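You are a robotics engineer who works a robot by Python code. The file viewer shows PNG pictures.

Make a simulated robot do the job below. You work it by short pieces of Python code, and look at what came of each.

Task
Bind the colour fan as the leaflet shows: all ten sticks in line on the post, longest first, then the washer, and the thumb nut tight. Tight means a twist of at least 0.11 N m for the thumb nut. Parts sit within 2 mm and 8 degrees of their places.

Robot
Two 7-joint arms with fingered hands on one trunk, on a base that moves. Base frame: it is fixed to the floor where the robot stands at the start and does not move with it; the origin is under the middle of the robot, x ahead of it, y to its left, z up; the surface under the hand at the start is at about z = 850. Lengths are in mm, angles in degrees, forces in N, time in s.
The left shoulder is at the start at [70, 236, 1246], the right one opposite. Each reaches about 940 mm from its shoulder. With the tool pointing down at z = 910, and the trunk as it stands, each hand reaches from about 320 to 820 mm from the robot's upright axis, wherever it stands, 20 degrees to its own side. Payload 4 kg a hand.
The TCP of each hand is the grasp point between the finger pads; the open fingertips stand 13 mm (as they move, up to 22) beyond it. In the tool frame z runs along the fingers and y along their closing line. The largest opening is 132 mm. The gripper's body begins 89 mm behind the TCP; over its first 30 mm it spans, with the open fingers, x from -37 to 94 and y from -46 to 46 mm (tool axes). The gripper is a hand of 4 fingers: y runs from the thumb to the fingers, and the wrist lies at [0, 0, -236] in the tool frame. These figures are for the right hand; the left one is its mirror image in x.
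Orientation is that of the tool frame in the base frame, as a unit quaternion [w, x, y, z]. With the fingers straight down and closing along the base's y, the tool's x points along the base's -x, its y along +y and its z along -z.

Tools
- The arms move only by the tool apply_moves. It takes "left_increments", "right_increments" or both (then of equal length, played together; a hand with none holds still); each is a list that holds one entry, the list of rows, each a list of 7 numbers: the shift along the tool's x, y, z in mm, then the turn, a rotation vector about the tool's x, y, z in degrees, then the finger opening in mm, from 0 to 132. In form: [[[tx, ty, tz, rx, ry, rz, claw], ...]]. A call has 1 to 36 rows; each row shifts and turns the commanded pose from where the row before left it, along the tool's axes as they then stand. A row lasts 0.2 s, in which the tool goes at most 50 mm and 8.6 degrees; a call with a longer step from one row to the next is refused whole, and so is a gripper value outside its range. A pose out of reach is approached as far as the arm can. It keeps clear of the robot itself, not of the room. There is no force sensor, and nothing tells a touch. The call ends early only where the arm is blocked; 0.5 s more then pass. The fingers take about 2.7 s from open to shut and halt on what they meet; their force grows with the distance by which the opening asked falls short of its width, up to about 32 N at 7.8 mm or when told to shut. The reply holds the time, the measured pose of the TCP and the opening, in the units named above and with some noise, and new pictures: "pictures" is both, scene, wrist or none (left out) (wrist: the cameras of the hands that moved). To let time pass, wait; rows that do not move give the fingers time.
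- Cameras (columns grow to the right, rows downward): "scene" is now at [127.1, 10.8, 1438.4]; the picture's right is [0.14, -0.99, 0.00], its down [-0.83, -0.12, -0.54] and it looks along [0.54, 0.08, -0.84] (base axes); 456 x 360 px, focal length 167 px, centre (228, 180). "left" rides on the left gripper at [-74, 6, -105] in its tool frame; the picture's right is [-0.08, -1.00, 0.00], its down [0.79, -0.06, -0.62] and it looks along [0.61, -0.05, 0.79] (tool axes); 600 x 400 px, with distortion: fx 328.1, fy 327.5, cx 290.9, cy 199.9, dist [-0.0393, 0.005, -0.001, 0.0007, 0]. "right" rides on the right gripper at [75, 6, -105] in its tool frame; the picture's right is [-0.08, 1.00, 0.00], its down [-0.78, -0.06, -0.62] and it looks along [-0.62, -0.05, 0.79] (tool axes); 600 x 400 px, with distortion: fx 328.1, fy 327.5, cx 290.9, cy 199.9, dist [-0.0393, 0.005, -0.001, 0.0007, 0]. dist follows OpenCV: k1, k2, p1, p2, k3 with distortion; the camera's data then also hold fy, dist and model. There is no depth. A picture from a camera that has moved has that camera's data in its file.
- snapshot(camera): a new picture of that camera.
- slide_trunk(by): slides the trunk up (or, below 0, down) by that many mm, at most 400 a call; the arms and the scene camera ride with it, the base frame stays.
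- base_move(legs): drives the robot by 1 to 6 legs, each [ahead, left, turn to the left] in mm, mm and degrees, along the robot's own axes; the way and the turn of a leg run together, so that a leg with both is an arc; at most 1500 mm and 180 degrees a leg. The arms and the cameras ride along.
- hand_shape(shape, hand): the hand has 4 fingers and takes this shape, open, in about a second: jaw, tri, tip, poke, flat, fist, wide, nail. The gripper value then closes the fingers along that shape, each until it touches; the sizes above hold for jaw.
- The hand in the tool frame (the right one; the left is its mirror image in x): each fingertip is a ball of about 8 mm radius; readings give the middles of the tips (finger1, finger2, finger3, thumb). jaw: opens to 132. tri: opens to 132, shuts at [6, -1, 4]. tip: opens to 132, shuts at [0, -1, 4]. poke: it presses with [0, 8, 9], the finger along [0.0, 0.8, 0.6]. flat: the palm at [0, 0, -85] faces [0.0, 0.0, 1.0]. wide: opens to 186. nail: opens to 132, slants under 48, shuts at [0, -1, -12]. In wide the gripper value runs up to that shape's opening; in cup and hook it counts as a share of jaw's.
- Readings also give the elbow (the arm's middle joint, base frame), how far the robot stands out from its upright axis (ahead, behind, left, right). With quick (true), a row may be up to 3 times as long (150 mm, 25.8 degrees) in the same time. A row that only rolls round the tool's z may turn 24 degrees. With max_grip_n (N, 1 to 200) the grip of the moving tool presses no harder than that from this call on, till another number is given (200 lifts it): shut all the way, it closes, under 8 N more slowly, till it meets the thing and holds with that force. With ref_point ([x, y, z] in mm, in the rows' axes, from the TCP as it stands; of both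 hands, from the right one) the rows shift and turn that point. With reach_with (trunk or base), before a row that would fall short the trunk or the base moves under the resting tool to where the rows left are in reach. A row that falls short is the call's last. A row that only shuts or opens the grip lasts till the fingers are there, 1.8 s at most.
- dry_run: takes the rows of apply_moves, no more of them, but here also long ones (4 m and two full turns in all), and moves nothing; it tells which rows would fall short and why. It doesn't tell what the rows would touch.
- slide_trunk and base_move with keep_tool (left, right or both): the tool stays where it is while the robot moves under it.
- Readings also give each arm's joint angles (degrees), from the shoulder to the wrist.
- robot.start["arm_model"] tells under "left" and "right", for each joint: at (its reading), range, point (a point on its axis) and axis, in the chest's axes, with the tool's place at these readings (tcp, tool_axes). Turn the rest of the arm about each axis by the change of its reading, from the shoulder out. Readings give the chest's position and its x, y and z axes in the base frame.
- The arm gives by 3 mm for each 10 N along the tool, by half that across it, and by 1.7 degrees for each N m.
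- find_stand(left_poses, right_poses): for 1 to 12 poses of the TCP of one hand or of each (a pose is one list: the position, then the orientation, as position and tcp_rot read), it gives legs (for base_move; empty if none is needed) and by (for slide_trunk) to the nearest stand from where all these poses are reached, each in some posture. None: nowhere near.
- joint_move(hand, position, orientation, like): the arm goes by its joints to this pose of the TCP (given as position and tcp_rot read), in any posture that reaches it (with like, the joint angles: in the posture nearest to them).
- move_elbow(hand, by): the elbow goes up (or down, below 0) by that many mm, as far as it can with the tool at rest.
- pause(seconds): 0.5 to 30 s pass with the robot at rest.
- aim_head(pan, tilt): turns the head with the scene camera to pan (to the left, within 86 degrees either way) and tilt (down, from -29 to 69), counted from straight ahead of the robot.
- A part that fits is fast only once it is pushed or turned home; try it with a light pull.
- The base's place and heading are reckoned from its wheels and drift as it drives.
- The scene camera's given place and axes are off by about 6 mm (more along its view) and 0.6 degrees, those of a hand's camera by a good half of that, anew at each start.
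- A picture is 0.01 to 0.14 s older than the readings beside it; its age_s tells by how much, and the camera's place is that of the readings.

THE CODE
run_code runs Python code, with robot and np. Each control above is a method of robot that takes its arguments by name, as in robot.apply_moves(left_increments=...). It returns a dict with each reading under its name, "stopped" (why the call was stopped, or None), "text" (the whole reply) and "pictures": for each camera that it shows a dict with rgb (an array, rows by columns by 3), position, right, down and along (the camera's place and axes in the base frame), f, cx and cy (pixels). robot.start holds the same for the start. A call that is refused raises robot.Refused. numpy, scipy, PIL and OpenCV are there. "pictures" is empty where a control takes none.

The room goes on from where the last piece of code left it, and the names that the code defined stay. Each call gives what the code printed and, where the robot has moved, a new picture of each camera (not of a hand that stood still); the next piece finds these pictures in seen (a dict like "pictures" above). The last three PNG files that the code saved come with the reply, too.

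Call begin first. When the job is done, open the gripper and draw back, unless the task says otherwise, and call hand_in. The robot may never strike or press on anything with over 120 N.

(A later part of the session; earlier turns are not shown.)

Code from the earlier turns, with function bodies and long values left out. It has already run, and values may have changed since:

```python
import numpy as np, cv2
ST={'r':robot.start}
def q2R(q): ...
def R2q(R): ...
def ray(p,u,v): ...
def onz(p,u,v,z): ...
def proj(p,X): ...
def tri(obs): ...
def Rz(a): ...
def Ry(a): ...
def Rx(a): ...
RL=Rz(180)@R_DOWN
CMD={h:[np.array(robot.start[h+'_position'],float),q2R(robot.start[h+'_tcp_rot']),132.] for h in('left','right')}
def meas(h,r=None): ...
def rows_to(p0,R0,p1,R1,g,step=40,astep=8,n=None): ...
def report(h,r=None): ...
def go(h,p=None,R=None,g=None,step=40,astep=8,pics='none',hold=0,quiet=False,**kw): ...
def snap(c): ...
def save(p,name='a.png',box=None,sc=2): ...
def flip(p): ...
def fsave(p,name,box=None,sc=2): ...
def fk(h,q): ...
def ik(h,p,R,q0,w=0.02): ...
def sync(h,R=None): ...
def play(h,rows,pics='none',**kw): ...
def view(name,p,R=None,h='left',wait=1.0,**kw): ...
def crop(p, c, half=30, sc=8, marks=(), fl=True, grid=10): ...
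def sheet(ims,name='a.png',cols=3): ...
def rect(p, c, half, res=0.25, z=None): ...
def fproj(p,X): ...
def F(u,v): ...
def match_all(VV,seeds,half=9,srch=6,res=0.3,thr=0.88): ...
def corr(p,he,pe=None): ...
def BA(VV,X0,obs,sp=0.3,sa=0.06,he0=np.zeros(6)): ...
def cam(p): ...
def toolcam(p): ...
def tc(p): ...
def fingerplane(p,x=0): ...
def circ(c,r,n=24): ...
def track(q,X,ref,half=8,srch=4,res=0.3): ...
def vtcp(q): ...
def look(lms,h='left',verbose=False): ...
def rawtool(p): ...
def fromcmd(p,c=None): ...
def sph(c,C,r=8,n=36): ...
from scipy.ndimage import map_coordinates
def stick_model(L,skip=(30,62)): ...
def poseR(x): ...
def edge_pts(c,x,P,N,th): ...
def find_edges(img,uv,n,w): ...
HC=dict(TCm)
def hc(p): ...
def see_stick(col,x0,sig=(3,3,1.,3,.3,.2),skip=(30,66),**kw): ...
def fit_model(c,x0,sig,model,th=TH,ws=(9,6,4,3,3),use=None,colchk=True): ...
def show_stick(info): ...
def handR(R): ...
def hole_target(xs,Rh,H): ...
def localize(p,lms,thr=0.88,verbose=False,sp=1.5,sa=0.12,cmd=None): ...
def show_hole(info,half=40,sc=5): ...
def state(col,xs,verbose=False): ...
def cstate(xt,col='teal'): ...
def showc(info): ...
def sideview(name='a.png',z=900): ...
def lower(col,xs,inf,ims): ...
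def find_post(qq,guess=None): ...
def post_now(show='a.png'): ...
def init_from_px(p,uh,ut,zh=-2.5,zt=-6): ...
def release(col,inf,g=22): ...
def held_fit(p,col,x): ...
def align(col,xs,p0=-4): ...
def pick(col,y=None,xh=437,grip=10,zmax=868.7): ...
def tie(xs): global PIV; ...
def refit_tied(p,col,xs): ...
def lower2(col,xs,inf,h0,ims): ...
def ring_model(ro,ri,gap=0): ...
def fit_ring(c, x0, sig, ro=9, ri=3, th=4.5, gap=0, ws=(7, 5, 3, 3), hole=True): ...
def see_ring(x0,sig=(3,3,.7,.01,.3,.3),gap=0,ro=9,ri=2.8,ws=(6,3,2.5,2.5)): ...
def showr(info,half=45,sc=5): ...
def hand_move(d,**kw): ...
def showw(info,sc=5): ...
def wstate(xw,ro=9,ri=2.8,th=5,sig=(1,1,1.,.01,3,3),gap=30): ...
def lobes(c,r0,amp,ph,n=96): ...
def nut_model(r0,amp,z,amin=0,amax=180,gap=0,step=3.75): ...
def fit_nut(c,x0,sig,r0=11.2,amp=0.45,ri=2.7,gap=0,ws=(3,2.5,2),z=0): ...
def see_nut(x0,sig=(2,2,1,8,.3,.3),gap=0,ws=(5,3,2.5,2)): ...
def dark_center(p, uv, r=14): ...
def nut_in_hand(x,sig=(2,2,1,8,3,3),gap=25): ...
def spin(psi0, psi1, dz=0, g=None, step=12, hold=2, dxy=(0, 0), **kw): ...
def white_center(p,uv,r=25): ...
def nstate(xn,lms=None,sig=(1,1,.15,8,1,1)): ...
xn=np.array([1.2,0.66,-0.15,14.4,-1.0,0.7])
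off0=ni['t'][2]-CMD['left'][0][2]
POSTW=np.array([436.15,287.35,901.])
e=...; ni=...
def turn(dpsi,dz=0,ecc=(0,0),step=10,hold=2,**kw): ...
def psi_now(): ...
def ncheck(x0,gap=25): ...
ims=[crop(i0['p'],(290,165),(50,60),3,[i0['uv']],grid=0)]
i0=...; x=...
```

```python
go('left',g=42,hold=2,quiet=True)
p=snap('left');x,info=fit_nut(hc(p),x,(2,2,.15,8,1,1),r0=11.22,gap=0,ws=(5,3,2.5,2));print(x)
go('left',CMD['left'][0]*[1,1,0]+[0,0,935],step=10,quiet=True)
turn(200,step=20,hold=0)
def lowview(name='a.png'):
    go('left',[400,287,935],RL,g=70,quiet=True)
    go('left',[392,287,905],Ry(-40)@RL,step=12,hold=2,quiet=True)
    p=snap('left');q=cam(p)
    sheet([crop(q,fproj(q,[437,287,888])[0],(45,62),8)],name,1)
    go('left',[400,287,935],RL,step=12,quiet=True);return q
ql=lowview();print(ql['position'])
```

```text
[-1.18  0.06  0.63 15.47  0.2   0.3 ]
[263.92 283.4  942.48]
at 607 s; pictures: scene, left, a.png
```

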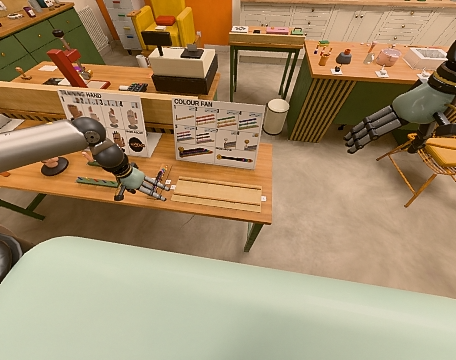

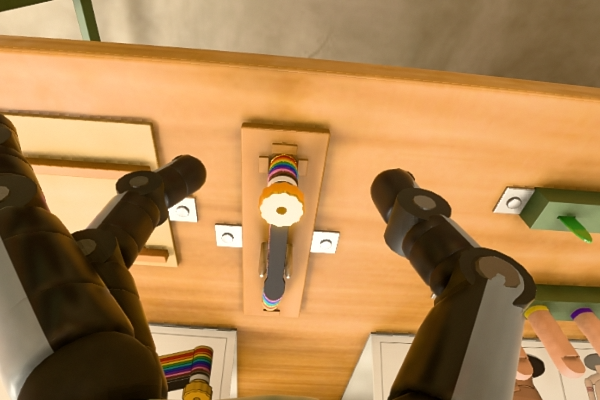

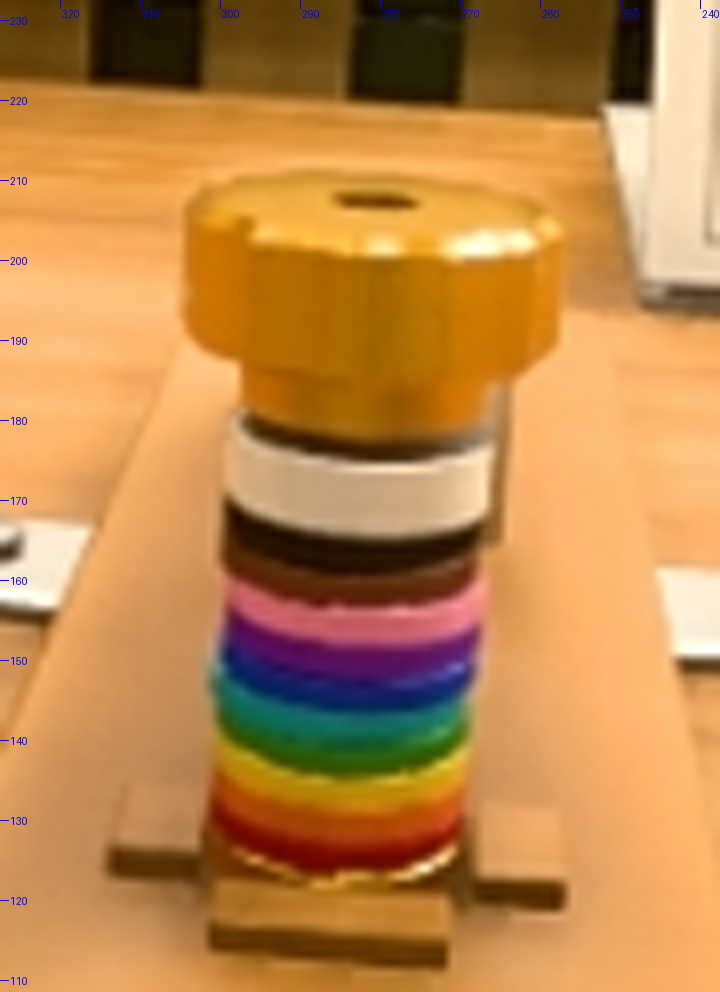

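```python
def find_nut(z,guess=(2,1.3),gap=0):
    p=snap('left');uv=dark_center(p,fproj(HC,[*guess,z])[0],12);best=None
    for ph in(0,10,20):
        x,info=fit_nut(hc(p),[*onz(hc(p),*uv,z),ph,-1,0.4],(1,1,.6,8,.5,.5),r0=11.22,gap=gap,ws=(3,2.5,2))
        if best is None or info['rms']<best[1]['rms']: best=(x,info)
    x,info=best;info['p']=p;print('  found',x,'rms %.2f'%info['rms']);return x,info
AX=np.array([1.9,1.3])
def regrasp(psi0,ztop,grip=12):
    go('left',[436,286,ztop+22],Rz(psi0)@RL,g=38,hold=2,quiet=True)
    x,i0=find_nut(-22)
    dph=((x[3]-15+15)%30)-15          # put the pads in two flutes
    hand_move([*(x[:2]-AX),-12],R=Rz(dph)@CMD['left'][1],step=6,hold=2,quiet=True)
    x,i1=find_nut(-10)
    hand_move([*((x[:2]-AX)*0.8),-(CMD['left'][0][2]-ztop-0.3)],step=4,hold=2,quiet=True)
    for k in range(3):
        x,i2=find_nut(-0.3,gap=10)
        if np.abs(x[:2]-AX).max()<0.6: break
        hand_move([*((x[:2]-AX)*0.8),0],hold=2,quiet=True)
    assert np.abs(x[:2]-AX).max()<1.3
    play('left',[[0,0,0,0,0,0,0]]*4,max_grip_n=grip);report('left')
    go('left',CMD['left'][0]+[0,0,-0.7],hold=1,quiet=True)
    return ncheck(x)
def showN(i): return crop(i['p'],(290,165),(50,60),3,[i['uv']],grid=0)
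x,i0=regrasp(35,906.7);ims=[showN(i0)];ph0=x[3];tot=0
for k in range(5):
    turn(-30,-0.1);tot+=30;x,i0=ncheck(x);ims.append(showN(i0))
    if abs(x[3]-ph0)>3.5 or np.abs(x[:2]-AX).max()>2.5: print('lag');break
print(tot);sheet(ims,'a.png',3)
```

```text
found [  0.22   0.37 -19.56  20.71   0.45  -0.44] rms 0.31
  found [ 2.03  0.87 -8.07 14.95  0.68 -0.43] rms 0.27
  found [ 3.22  1.28  1.13 15.1   0.46 -0.44] rms 0.22
  found [ 1.9   1.32  1.15 15.23  0.63 -0.26] rms 0.24
left t 614.2 pos [434.3 286.1 907.4] err [-1.98  1.34  0.4 ] aerr [0.11 0.04 0.15] w 20.9 stop None
  nut [ 2.11  1.76  1.2  15.    0.87 -0.63] rms 0.23 | read [434.3 286.1 907.4] cmd [436.28 284.76 906.3 ] j7 75.6 tips [ -0.3  16.6   5.3  -0.1 -20.2   2.8]
  nut [ 2.03  1.77  1.28 15.63 -0.27 -0.74] rms 0.19 | read [434.  286.5 907.3] cmd [436.28 284.76 906.2 ] j7 45.4 tips [ -0.3  16.6   5.3  -0.1 -20.2   2.8]
  nut [ 2.06  1.84  1.34 16.32 -0.24  0.88] rms 0.19 | read [434.1 286.5 906.2] cmd [436.28 284.76 906.1 ] j7 16.0 tips [ -0.3  16.6   5.3  -0.1 -20.2   2.8]
  nut [ 2.08  1.76  1.39 16.18 -0.47  0.81] rms 0.21 | read [433.9 286.1 906.3] cmd [436.28 284.76 906.  ] j7 -13.8 tips [ -0.3  16.6   5.3  -0.1 -20.2   2.8]
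  nut [ 2.11  1.42  1.39 15.91  1.95  1.04] rms 0.20 | read [434.2 286.5 906.5] cmd [436.28 284.76 905.9 ] j7 -44.1 tips [  0.   17.2   5.1  -0.1 -20.2   2.8]
  nut [ 2.03  1.49  1.47 14.62  2.9  -0.53] rms 0.35 | read [432.8 286.3 907.1] cmd [436.28 284.76 905.8 ] j7 -73.2 tips [  0.   17.2   5.1  -0.1 -20.2   2.8]
150
at 621 s; pictures: scene, left, a.png
```

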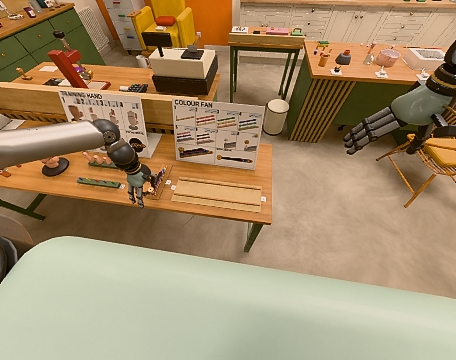

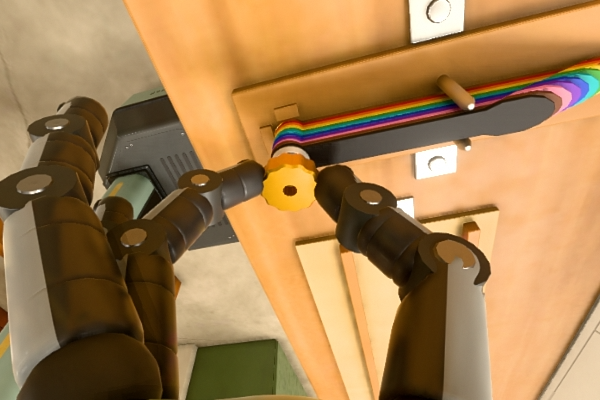

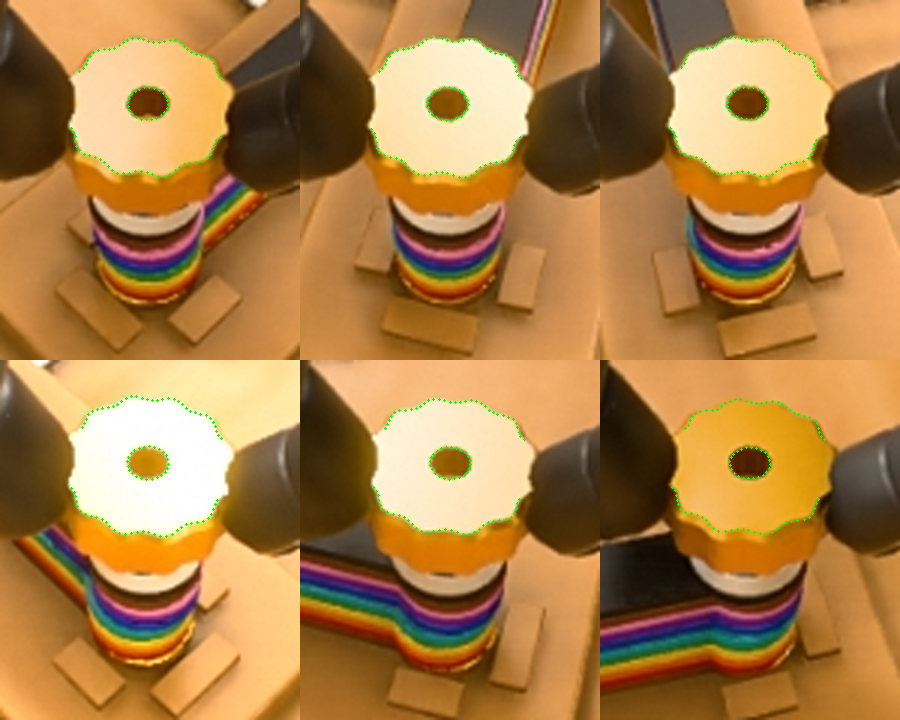

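```python
def letgo():
    go('left',g=40,hold=2,quiet=True);x,i=find_nut(-0.3,gap=10)
    go('left',CMD['left'][0]*[1,1,0]+[0,0,932],step=10,quiet=True)
def cur_psi():
    a=np.degrees(np.arctan2(*handR(CMD['left'][1])[[1,0],0]));j=ST['r']['left_joint angles'][6]-39
    return a+360*round((j-a)/360)
letgo();turn(-cur_psi(),step=20,hold=0)
ql=lowview()
```

```text
found [ 0.07  2.04  0.47 16.11 -0.39 -0.74] rms 0.29
at 629 s; pictures: scene, left, a.png
```

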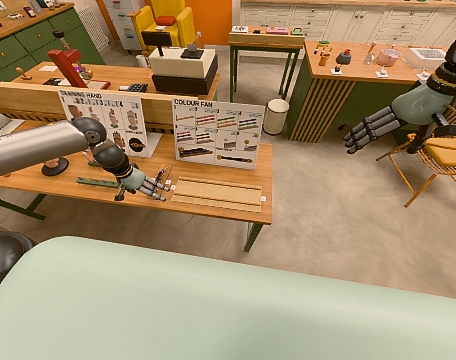

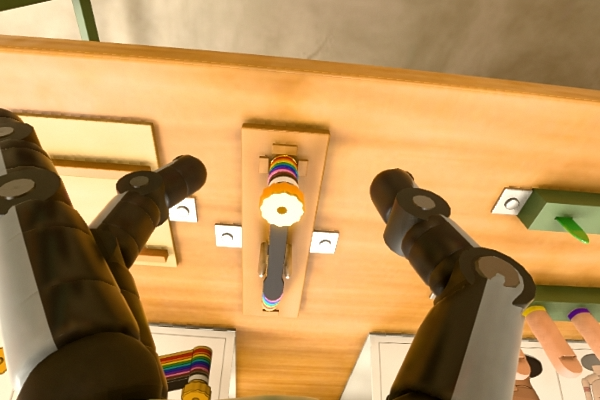

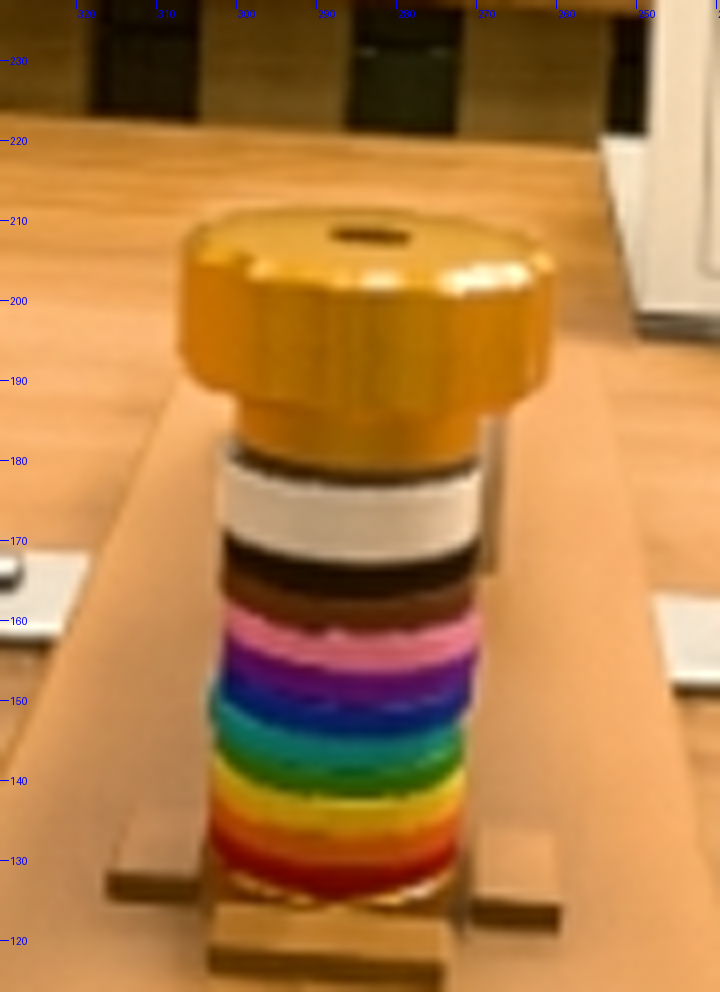

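```python
AX=np.array([0.7,1.35])
x,i0=regrasp(40,906.2);ims=[showN(i0)];ph0=x[3];tot=0;LOG=[]
for da in(40,30,25,20,15,15,15,15,15,15):
    turn(-da,-da/360*1.5,step=8);tot+=da;x,i0=ncheck(x);ims.append(showN(i0));LOG.append((tot,x[3]-ph0))
    if abs(x[3]-ph0)>3.5 or np.abs(x[:2]-AX).max()>2.5: print('lag');break
print(LOG);sheet(ims[-6:],'a.png',3)
```

```text
found [  1.09  -0.6  -19.07  16.9    0.82  -0.21] rms 0.29
  found [ 1.69  2.13 -8.78 15.6   0.47 -0.31] rms 0.25
  found [ 0.32  1.12 -0.05 15.27  0.28 -0.24] rms 0.21
left t 635.3 pos [433.7 287.1 908.2] err [-4.03  1.34  1.7 ] aerr [-0.11 -0.04 -0.06] w 20.6 stop None
  nut [ 0.7   1.93  0.07 15.16  0.51 -0.57] rms 0.22 | read [433.7 287.1 908. ] cmd [437.73 285.76 905.8 ] j7 75.8 tips [ -0.3  15.6   5.2  -0.3 -20.2   3.1]
  nut [ 0.66  1.9   0.26 15.6  -1.32 -0.52] rms 0.25 | read [434.4 286.2 906.9] cmd [437.73 285.76 905.63] j7 36.4 tips [ -0.3  15.6   5.2  -0.3 -20.2   3.1]
  nut [ 0.58  1.87  0.34 16.39 -0.49  0.15] rms 0.23 | read [434.8 286.3 906.9] cmd [437.73 285.76 905.51] j7 6.2 tips [ -0.3  15.6   5.2  -0.3 -20.2   3.1]
  nut [ 0.47  1.85  0.39 16.32 -0.98 -0.58] rms 0.20 | read [435.5 287.4 907.5] cmd [437.73 285.76 905.4 ] j7 -18.8 tips [ -0.3  15.6   5.2  -0.3 -20.2   3.1]
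  nut [ 0.62  1.6   0.43 16.07 -0.7  -0.46] rms 0.19 | read [435.8 287.4 907.2] cmd [437.73 285.76 905.32] j7 -38.8 tips [ -0.1  17.6   5.   -0.3 -20.2   3.1]
  nut [ 0.39  1.67  0.44 16.21 -0.08  0.31] rms 0.18 | read [435.7 287.6 907.4] cmd [437.73 285.76 905.26] j7 -53.8 tips [  0.6  16.1   4.3  -0.3 -20.2   3.1]
  nut [ 0.3   1.73  0.43 15.88  0.55  0.28] rms 0.21 | read [435.6 287.5 907.4] cmd [437.73 285.76 905.2 ] j7 -68.7 tips [  0.6  16.1   4.3  -0.3 -20.2   3.1]
  nut [ 0.52  1.68  0.66 15.24 -0.67 -1.33] rms 0.39 | read [434.  287.1 907.2] cmd [437.73 285.76 905.13] j7 -83.0 tips [  0.6  16.1   4.3  -0.3 -20.2   3.1]
  nut [ 0.39  1.67  0.78 15.98 -0.06 -0.33] rms 0.37 | read [434.  287.3 907.4] cmd [437.73 285.76 905.07] j7 -97.8 tips [  0.6  16.1   4.3  -0.3 -20.2   3.1]
  nut [ 0.29  1.43  0.87 16.23  0.32  0.25] rms 0.37 | read [434.3 287.5 907.5] cmd [437.73 285.76 905.01] j7 -112.7 tips [  0.7  17.    4.6  -0.3 -20.2   3.1]
  nut [ 0.48  1.41  0.94 17.   -0.4   1.18] rms 0.32 | read [434.4 287.2 907. ] cmd [437.73 285.76 904.95] j7 -127.7 tips [  0.7  17.    4.6  -0.1 -18.6   3. ]
[(40, np.float64(0.4459368562972088)), (70, np.float64(1.2364160642036097)), (95, np.float64(1.1629335368740712)), (115, np.float64(0.9184218610109944)), (130, np.float64(1.049976010983471)), (145, np.float64(0.7262299589203227)), (160, np.float64(0.08339826818469831)), (175, np.float64(0.823560473068186)), (190, np.float64(1.0723243100955564)), (205, np.float64(1.8465450306445135))]
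at 647 s; pictures: scene, left, a.png
```

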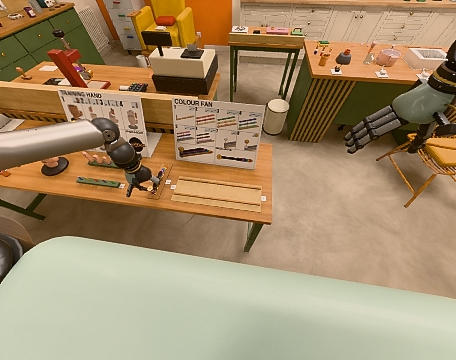

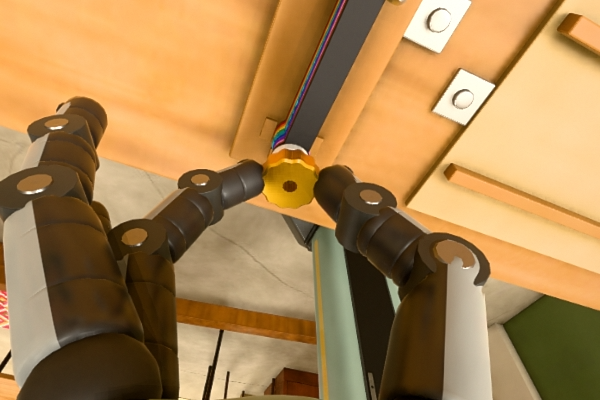

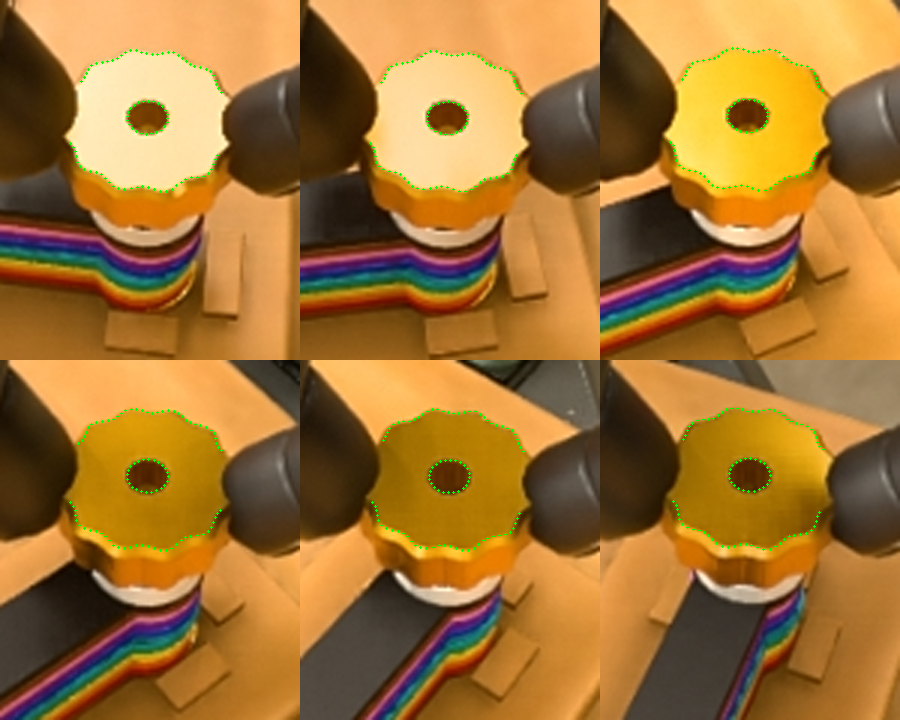

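```python
ims=[]
for da in(9,9,9,9):
    turn(-da,0,step=4.5);tot+=da;x,i0=ncheck(x);ims.append(crop(i0['p'],(310,120),(90,110),2,[i0['uv']],grid=0));LOG.append((tot,round(x[3]-ph0,1)))
    if abs(x[3]-ph0)>9 or np.abs(x[:2]-AX).max()>2.5: print('lag');break
print(LOG[-5:]);sheet(ims,'a.png',4)
```

```text
nut [ 0.4   1.33  1.01 17.12  0.42  1.69] rms 0.30 | read [435.6 287.8 905.8] cmd [437.73 285.76 904.95] j7 -137.3 tips [  0.7  17.    4.6  -0.1 -18.6   3. ]
  nut [ 0.44  1.3   1.   16.21  1.09  0.97] rms 0.26 | read [435.4 287.4 905.8] cmd [437.73 285.76 904.95] j7 -145.9 tips [  0.7  17.    4.6  -0.1 -18.6   3. ]
  nut [ 0.34  1.32  0.99 16.67  1.36  0.94] rms 0.28 | read [435.5 287.6 905.9] cmd [437.73 285.76 904.95] j7 -154.9 tips [  0.7  17.    4.6  -0.1 -18.6   3. ]
  nut [ 0.19  1.32  0.99 16.56  1.76  1.03] rms 0.25 | read [435.3 288.1 906.2] cmd [437.73 285.76 904.95] j7 -164.3 tips [  0.7  17.    4.6  -0.1 -18.6   3. ]
[(205, np.float64(1.8465450306445135)), (214, np.float64(2.0)), (223, np.float64(1.0)), (232, np.float64(1.5)), (241, np.float64(1.4))]
at 650 s; pictures: scene, left, a.png
```

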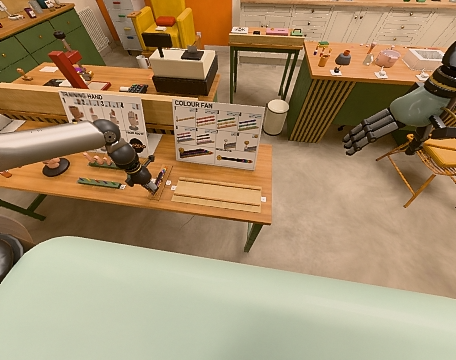

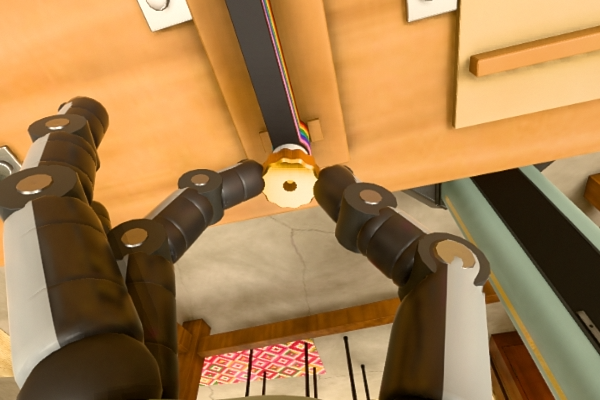

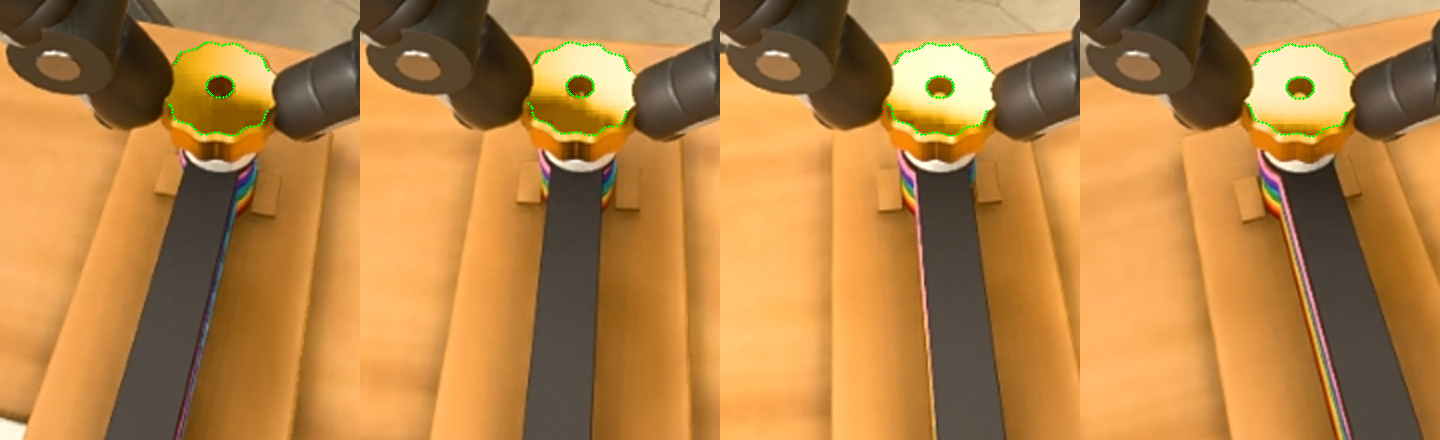

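```python
letgo();turn(-cur_psi(),step=20,hold=0)
ql=lowview()
```

```text
found [ 0.77  2.04  0.41 16.29  0.47  0.37] rms 0.25
at 660 s; pictures: scene, left, a.png
```

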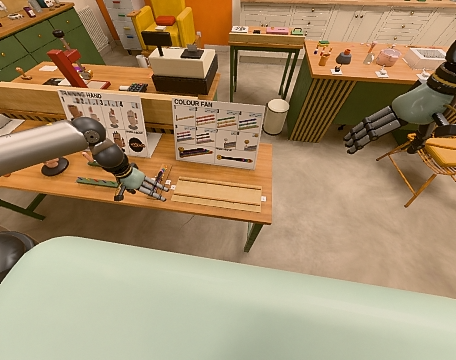

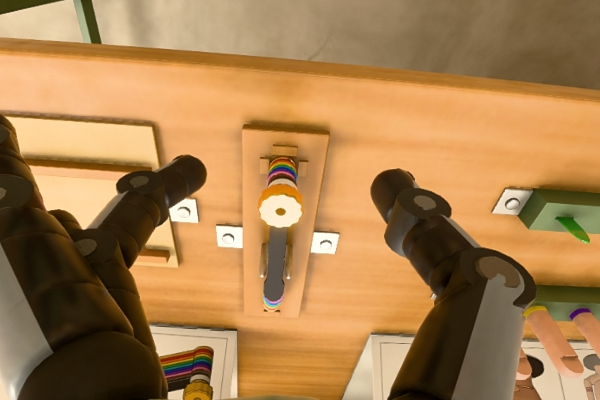

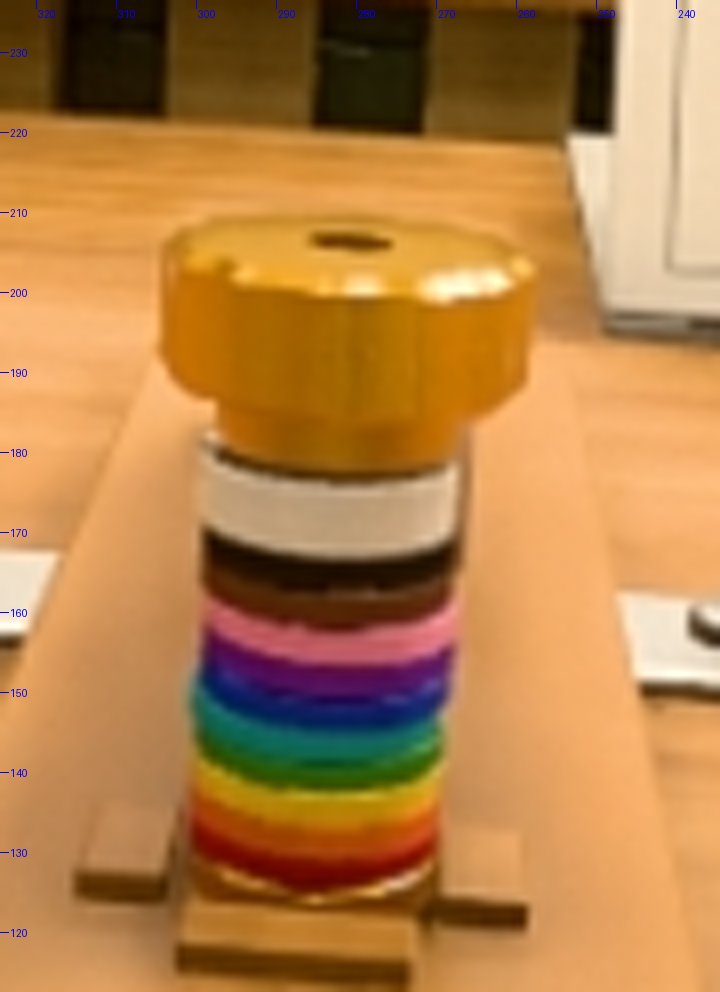

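```python
x,i0=regrasp(35,906.0);ims=[showN(i0)];ph0=x[3];tot=0;LOG=[]
while ST['r']['left_joint angles'][6]>-150:
    da=14;turn(-da,-da/360*1.0,step=7);tot+=da;x,i0=ncheck(x);ims.append(showN(i0));LOG.append((tot,float(round(x[3]-ph0,1))))
    if abs(x[3]-ph0)>3.2 or np.abs(x[:2]-AX).max()>2.5: print('lag');break
print(LOG);sheet(ims[-6:],'a.png',3)
```

```text
found [  0.68  -0.5  -21.25  21.94   0.35  -0.79] rms 0.32
  found [ 1.1   0.84 -9.74 15.16  0.89 -0.31] rms 0.23
  found [ 1.74  1.05 -0.94 15.43  0.96 -0.2 ] rms 0.22
  found [ 0.51  1.28 -1.05 15.25  0.84 -0.16] rms 0.22
left t 667.5 pos [435.3 285.5 909.2] err [-3.03  0.73  2.9 ] aerr [ 0.15 -0.07  0.15] w 20.4 stop None
  nut [ 0.83  1.89 -0.95 14.95  0.54 -0.5 ] rms 0.23 | read [435.4 286.1 908.9] cmd [438.33 284.77 905.6 ] j7 75.9 tips [ -0.2  15.8   4.8   0.  -20.6   2.7]
  nut [ 0.98  1.92 -0.88 15.48  0.03 -0.72] rms 0.21 | read [435.2 285.9 908.6] cmd [438.33 284.77 905.56] j7 62.1 tips [ -0.2  15.8   4.8   0.  -20.6   2.7]
  nut [ 1.03  1.91 -0.76 15.67 -0.71 -0.7 ] rms 0.21 | read [435.1 285.9 908.5] cmd [438.33 284.77 905.52] j7 48.2 tips [ -0.2  15.8   4.8   0.  -20.6   2.7]
  nut [ 0.7   1.93 -0.73 15.86 -0.44  0.31] rms 0.18 | read [435.6 285.6 909.1] cmd [438.33 284.77 905.48] j7 34.4 tips [ -0.2  15.8   4.8   0.  -20.6   2.7]
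  nut [ 0.89  2.03 -0.69 16.27 -0.49  0.68] rms 0.21 | read [435.4 285.7 908.5] cmd [438.33 284.77 905.44] j7 20.1 tips [ -0.2  15.8   4.8   0.  -20.6   2.7]
  nut [ 0.8   1.98 -0.64 16.21 -0.07  1.05] rms 0.25 | read [435.2 285.8 908.4] cmd [438.33 284.77 905.41] j7 6.1 tips [ -0.2  15.8   4.8   0.  -20.6   2.7]
  nut [ 0.7   1.93 -0.61 16.17  0.37  0.87] rms 0.20 | read [435.3 285.9 908.5] cmd [438.33 284.77 905.37] j7 -8.0 tips [ -0.2  15.8   4.8   0.  -20.6   2.7]
  nut [ 0.75  1.91 -0.56 16.21 -0.11  0.33] rms 0.25 | read [435.1 286.5 908.4] cmd [438.33 284.77 905.33] j7 -22.2 tips [ -0.2  15.8   4.8   0.  -20.6   2.7]
  nut [ 0.79  1.98 -0.53 16.1  -0.5   0.2 ] rms 0.27 | read [435.  286.8 907.7] cmd [438.33 284.77 905.29] j7 -35.9 tips [ -0.2  15.8   4.8   0.  -20.6   2.7]
  nut [ 0.65  1.86 -0.51 16.16  0.77  0.87] rms 0.22 | read [435.4 287.1 907.8] cmd [438.33 284.77 905.25] j7 -49.8 tips [ -0.2  15.8   4.8   0.  -20.6   2.7]
  nut [ 0.65  1.78 -0.49 15.92  0.94  0.73] rms 0.20 | read [435.5 287.6 907.6] cmd [438.33 284.77 905.21] j7 -63.2 tips [ -0.2  15.8   4.8   0.  -20.6   2.7]
  nut [ 0.77  1.55 -0.35 15.16  0.85 -1.66] rms 0.30 | read [434.7 286.1 907.6] cmd [438.33 284.77 905.17] j7 -77.5 tips [ -0.2  15.8   4.8   0.  -20.6   2.7]
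  nut [ 0.44  1.62 -0.26 15.6   2.56 -0.82] rms 0.38 | read [435.5 286.  907.3] cmd [438.33 284.77 905.13] j7 -91.0 tips [ -0.2  15.8   4.8   0.  -20.6   2.7]
  nut [ 0.45  1.63 -0.17 15.76  1.6  -0.72] rms 0.30 | read [435.6 285.8 907.1] cmd [438.33 284.77 905.09] j7 -104.9 tips [ -0.2  15.8   4.8   0.  -20.6   2.7]
  nut [ 0.27  1.34 -0.07 16.26  0.4   0.21] rms 0.38 | read [435.5 286.3 908.4] cmd [438.33 284.77 905.06] j7 -119.1 tips [ -0.1  17.1   5.3   0.  -20.6   2.7]
  nut [ 0.43  1.23  0.   17.21  0.11  2.15] rms 0.29 | read [435.1 286.2 907.9] cmd [438.33 284.77 905.02] j7 -132.2 tips [ -0.1  17.1   5.3   0.  -18.7   2.7]
  nut [ 0.46  1.08 -0.05 16.11  1.27  1.77] rms 0.27 | read [435.  286.8 908. ] cmd [438.33 284.77 904.98] j7 -146.3 tips [ -0.1  17.1   5.3   0.  -18.7   2.7]
  nut [ 0.49  1.04 -0.09 16.12  1.31  1.08] rms 0.26 | read [435.2 285.8 908.2] cmd [438.33 284.77 904.94] j7 -159.9 tips [ -0.1  17.1   5.3   0.  -18.7   2.7]
[(14, 0.5), (28, 0.7), (42, 0.9), (56, 1.3), (70, 1.3), (84, 1.2), (98, 1.3), (112, 1.1), (126, 1.2), (140, 1.0), (154, 0.2), (168, 0.6), (182, 0.8), (196, 1.3), (210, 2.3), (224, 1.2), (238, 1.2)]
at 684 s; pictures: scene, left, a.png
```

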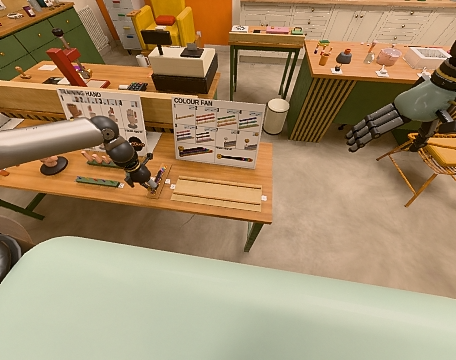

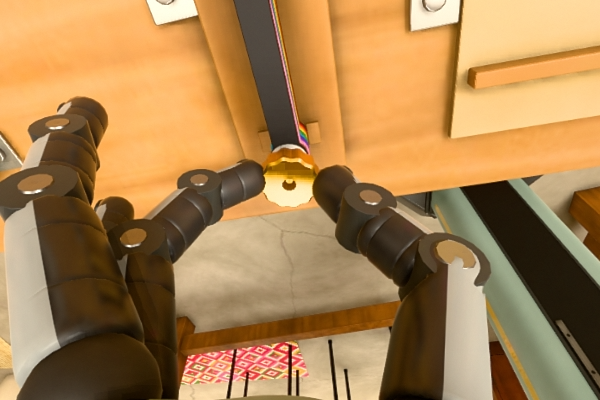

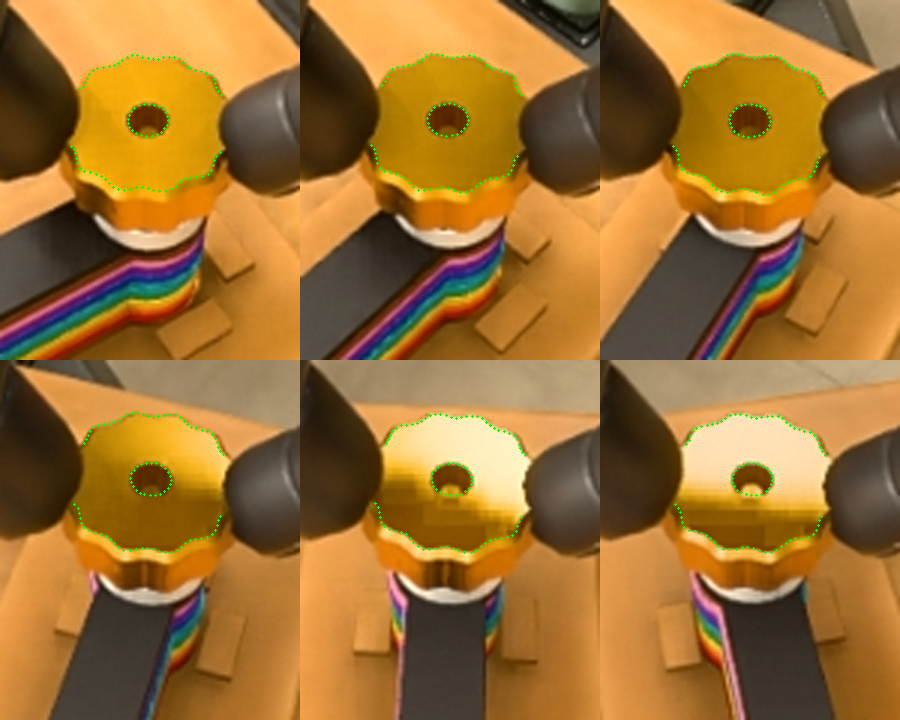

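```python
letgo();turn(-cur_psi(),step=20,hold=0)
ql=lowview()
```

```text
found [ 2.61  0.57 -0.48 15.83  0.17  0.82] rms 0.24
at 693 s; pictures: scene, left, a.png
```

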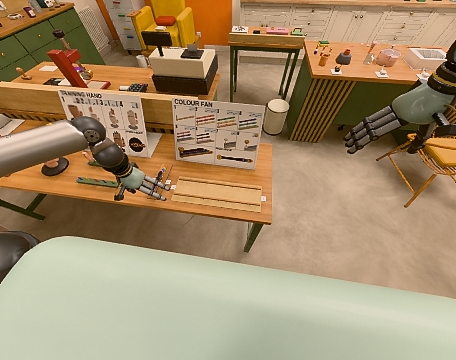

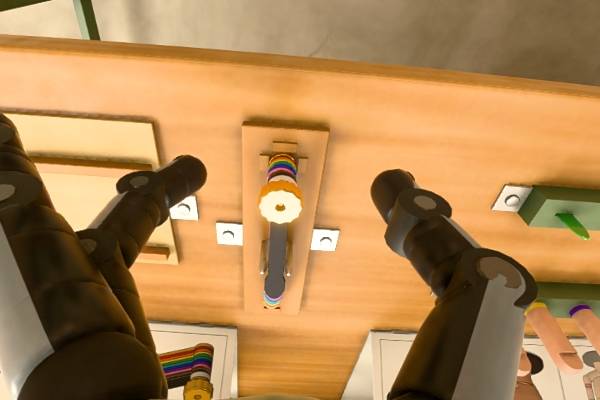

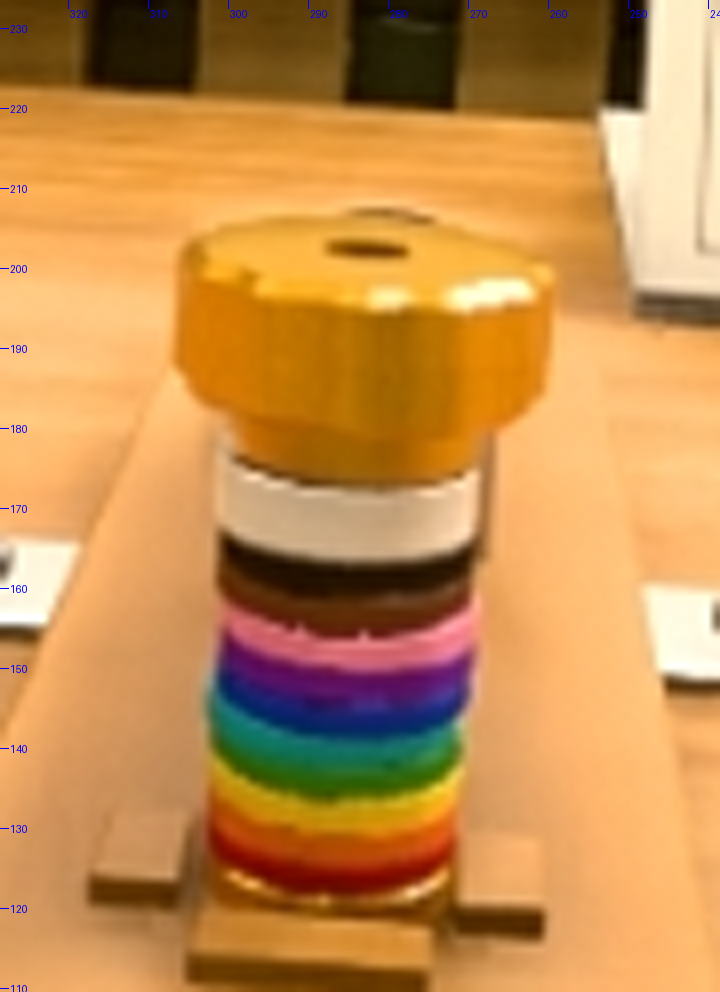

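```python
x,i0=regrasp(35,905.2);ims=[showN(i0)];ph0=x[3];tot=0;LOG=[]
while ST['r']['left_joint angles'][6]>-150:
    da=10;turn(-da,-da/360*0.8,step=5);tot+=da;x,i0=ncheck(x);ims.append(showN(i0));LOG.append((tot,float(round(x[3]-ph0,1))))
    if abs(x[3]-ph0)>3.0 or np.abs(x[:2]-AX).max()>2.5: print('lag');break
print(LOG);sheet(ims[-6:],'a.png',3)
```

```text
found [  0.98  -0.21 -20.9   24.73   0.8   -0.58] rms 0.28
  found [ 0.36  1.55 -9.38 15.74  0.67 -0.41] rms 0.24
  found [ 1.58  0.92 -0.77 15.58  0.48 -0.17] rms 0.20
  found [ 1.52  0.97 -0.8  15.65  0.58 -0.14] rms 0.20
  found [ 0.53  1.22 -0.25 15.72  0.3  -0.13] rms 0.20
left t 700.4 pos [435.9 285.2 906.9] err [-2.34 -0.11  1.4 ] aerr [-0.19  0.17  0.04] w 19.4 stop None
  nut [ 0.45  1.32 -0.18 15.47  0.09 -0.37] rms 0.21 | read [435.9 285.2 906.9] cmd [438.24 285.31 904.8 ] j7 77.9 tips [ -1.2  17.4   5.    0.  -19.2   2.1]
  nut [ 0.48  1.29 -0.12 15.96 -0.46 -0.51] rms 0.25 | read [435.9 285.3 906.9] cmd [438.24 285.31 904.78] j7 68.3 tips [ -1.2  17.4   5.    0.  -19.2   2.1]
  nut [ 0.54  1.26 -0.1  16.21 -0.3  -0.07] rms 0.22 | read [436.1 284.9 906.9] cmd [438.24 285.31 904.76] j7 58.3 tips [ -1.2  17.4   5.    0.  -19.2   2.1]
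  nut [ 0.5   1.28 -0.04 16.19 -0.8   0.27] rms 0.20 | read [436.1 284.8 906.8] cmd [438.24 285.31 904.73] j7 48.6 tips [ -1.2  17.4   5.    0.  -19.2   2.1]
  nut [ 0.58  1.29  0.02 16.37 -1.05  0.22] rms 0.21 | read [435.6 285.4 906.9] cmd [438.24 285.31 904.71] j7 38.1 tips [ -1.2  17.4   5.    0.  -19.2   2.1]
  nut [ 0.44  1.3   0.02 16.5  -0.59  0.29] rms 0.20 | read [435.  285.2 907.7] cmd [438.24 285.31 904.69] j7 28.1 tips [ -1.2  17.4   5.    0.  -19.2   2.1]
  nut [ 0.41  1.34  0.04 16.75 -0.46  0.56] rms 0.20 | read [434.9 285.6 907.6] cmd [438.24 285.31 904.67] j7 18.1 tips [ -1.2  17.4   5.    0.  -19.2   2.1]
  nut [ 0.33  1.3   0.08 16.61 -0.17  0.93] rms 0.19 | read [434.9 285.6 907.6] cmd [438.24 285.31 904.64] j7 8.4 tips [ -1.2  17.4   5.    0.  -19.2   2.1]
  nut [ 0.38  1.3   0.1  16.67  0.23  0.95] rms 0.19 | read [434.5 285.5 907.7] cmd [438.24 285.31 904.62] j7 -1.8 tips [ -1.2  17.4   5.    0.  -19.2   2.1]
  nut [ 0.23  1.24  0.1  16.43  0.45  1.11] rms 0.19 | read [434.6 285.  907.8] cmd [438.24 285.31 904.6 ] j7 -11.8 tips [ -1.2  17.4   5.    0.  -19.2   2.1]
  nut [ 0.23  1.24  0.11 16.49  0.17  0.51] rms 0.19 | read [434.7 285.7 907.9] cmd [438.24 285.31 904.58] j7 -22.0 tips [ -1.2  17.4   5.    0.  -19.2   2.1]
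  nut [ 0.25  1.26  0.11 16.39  0.35  0.37] rms 0.18 | read [435.  285.7 908. ] cmd [438.24 285.31 904.56] j7 -31.5 tips [ -1.2  17.4   5.    0.  -19.2   2.1]
  nut [ 0.21  1.25  0.11 16.43  0.88  0.94] rms 0.21 | read [434.9 285.2 907.8] cmd [438.24 285.31 904.53] j7 -41.2 tips [ -1.2  17.4   5.    0.  -19.2   2.1]
  nut [ 0.29  1.27  0.12 16.31  1.47  0.84] rms 0.20 | read [435.  285.2 907.6] cmd [438.24 285.31 904.51] j7 -51.2 tips [ -1.2  17.4   5.    0.  -19.2   2.1]
  nut [ 0.28  1.26  0.11 16.28  1.95  0.79] rms 0.20 | read [435.  285.3 907.5] cmd [438.24 285.31 904.49] j7 -61.2 tips [ -1.2  17.4   5.    0.  -19.2   2.1]
  nut [ 0.28  1.05  0.14 16.16  1.59  0.49] rms 0.21 | read [435.2 285.7 907.4] cmd [438.24 285.31 904.47] j7 -70.9 tips [ -1.2  17.4   5.    0.  -19.2   2.1]
  nut [ 0.28  1.01  0.26 15.12  1.24 -2.17] rms 0.26 | read [435.1 285.4 907.5] cmd [438.24 285.31 904.44] j7 -81.1 tips [ -1.2  17.4   5.    0.  -19.2   2.1]
  nut [ 0.28  0.94  0.37 15.79  0.45 -1.33] rms 0.38 | read [435.2 285.7 907.4] cmd [438.24 285.31 904.42] j7 -91.2 tips [ -1.2  17.4   5.    0.  -19.2   2.1]
  nut [ 0.3   0.87  0.45 16.14  0.55 -0.44] rms 0.36 | read [435.5 285.2 908. ] cmd [438.24 285.31 904.4 ] j7 -100.8 tips [ -1.2  17.4   5.    0.  -19.2   2.1]
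  nut [ 0.19  0.96  0.51 16.53  0.45  0.18] rms 0.32 | read [435.2 285.4 907.4] cmd [438.24 285.31 904.38] j7 -110.7 tips [ -1.2  17.4   5.    0.  -19.2   2.1]
  nut [ 0.18  0.85  0.6  16.73  0.59  0.43] rms 0.41 | read [435.4 285.4 907.7] cmd [438.24 285.31 904.36] j7 -120.6 tips [ -1.2  17.4   5.    0.  -19.2   2.1]
  nut [ 0.11  0.95  0.62 17.44  0.3   1.23] rms 0.31 | read [435.3 285.1 907.9] cmd [438.24 285.31 904.33] j7 -130.5 tips [ -1.2  17.4   5.    0.  -19.2   2.1]
  nut [-0.    0.92  0.63 17.12  1.48  1.46] rms 0.31 | read [434.7 285.2 907.3] cmd [438.24 285.31 904.31] j7 -140.8 tips [ -1.2  17.4   5.    0.  -19.2   2.1]
  nut [ 0.04  0.89  0.6  16.46  1.57  0.98] rms 0.26 | read [435.  285.7 907.3] cmd [438.24 285.31 904.29] j7 -150.5 tips [ -1.2  17.4   5.    0.  -19.2   2.1]
[(10, 0.5), (20, 0.7), (30, 0.7), (40, 0.9), (50, 1.0), (60, 1.3), (70, 1.1), (80, 1.2), (90, 1.0), (100, 1.0), (110, 0.9), (120, 1.0), (130, 0.8), (140, 0.8), (150, 0.7), (160, -0.3), (170, 0.3), (180, 0.7), (190, 1.1), (200, 1.3), (210, 2.0), (220, 1.7), (230, 1.0)]
at 722 s; pictures: scene, left, a.png
```

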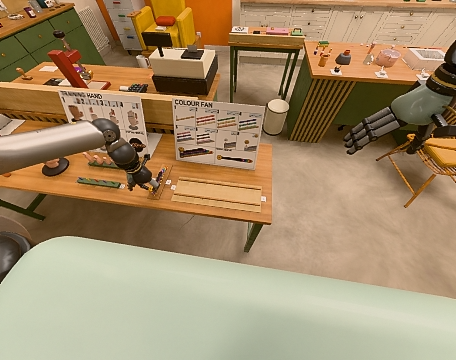

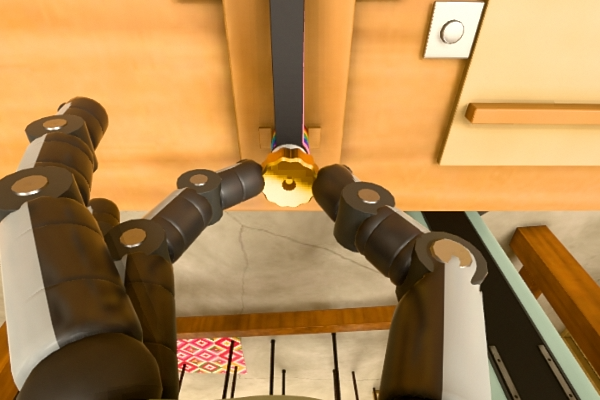

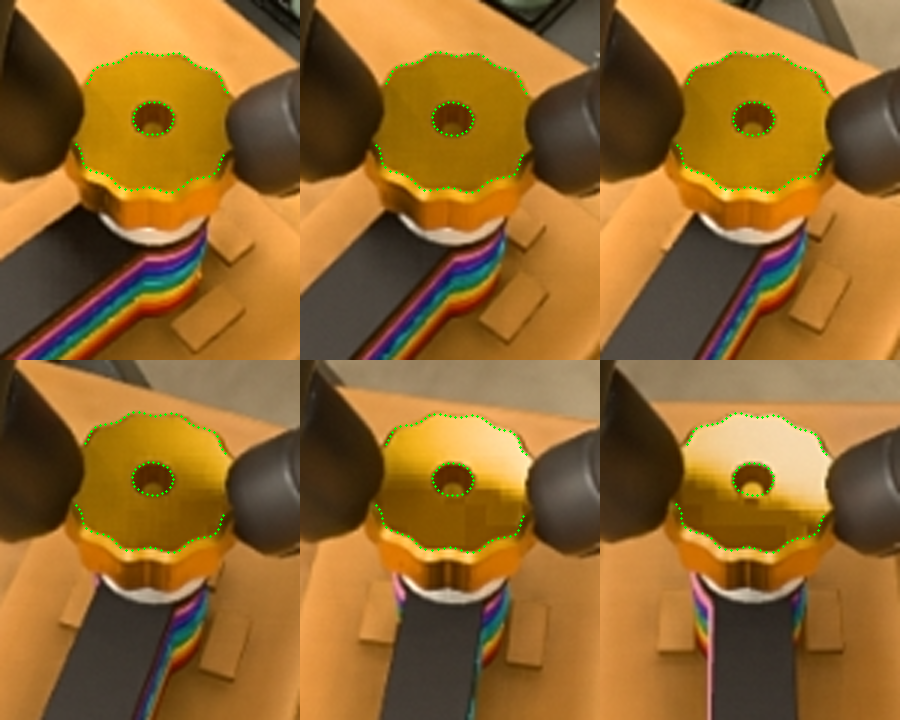

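```python
letgo();turn(-cur_psi(),step=20,hold=0)
ql_prev=ql;ql=lowview()
def profile(q):
    # brightness profile down the front of the stack, blue channel
    u0=fproj(q,[437,287,888])[0];im=q['rgb'].astype(float);vs=np.arange(115,220,0.25);out=[]
    for v in vs:
        uc=u0[0]-(v-u0[1])*0.05;us=np.arange(-2,2.1,1)+uc
        out.append([map_coordinates(im[...,k],[np.full(5,v),us],order=3).mean() for k in range(3)])
    return vs,np.array(out)
sheet([crop(q,fproj(q,[437,287,893])[0],(30,32),12) for q in(ql_prev,ql)],'b.png',2)
```

```text
found [ 1.06  1.11 -0.93 16.65  0.37  0.34] rms 0.37
at 733 s; pictures: scene, left, a.png, b.png
```

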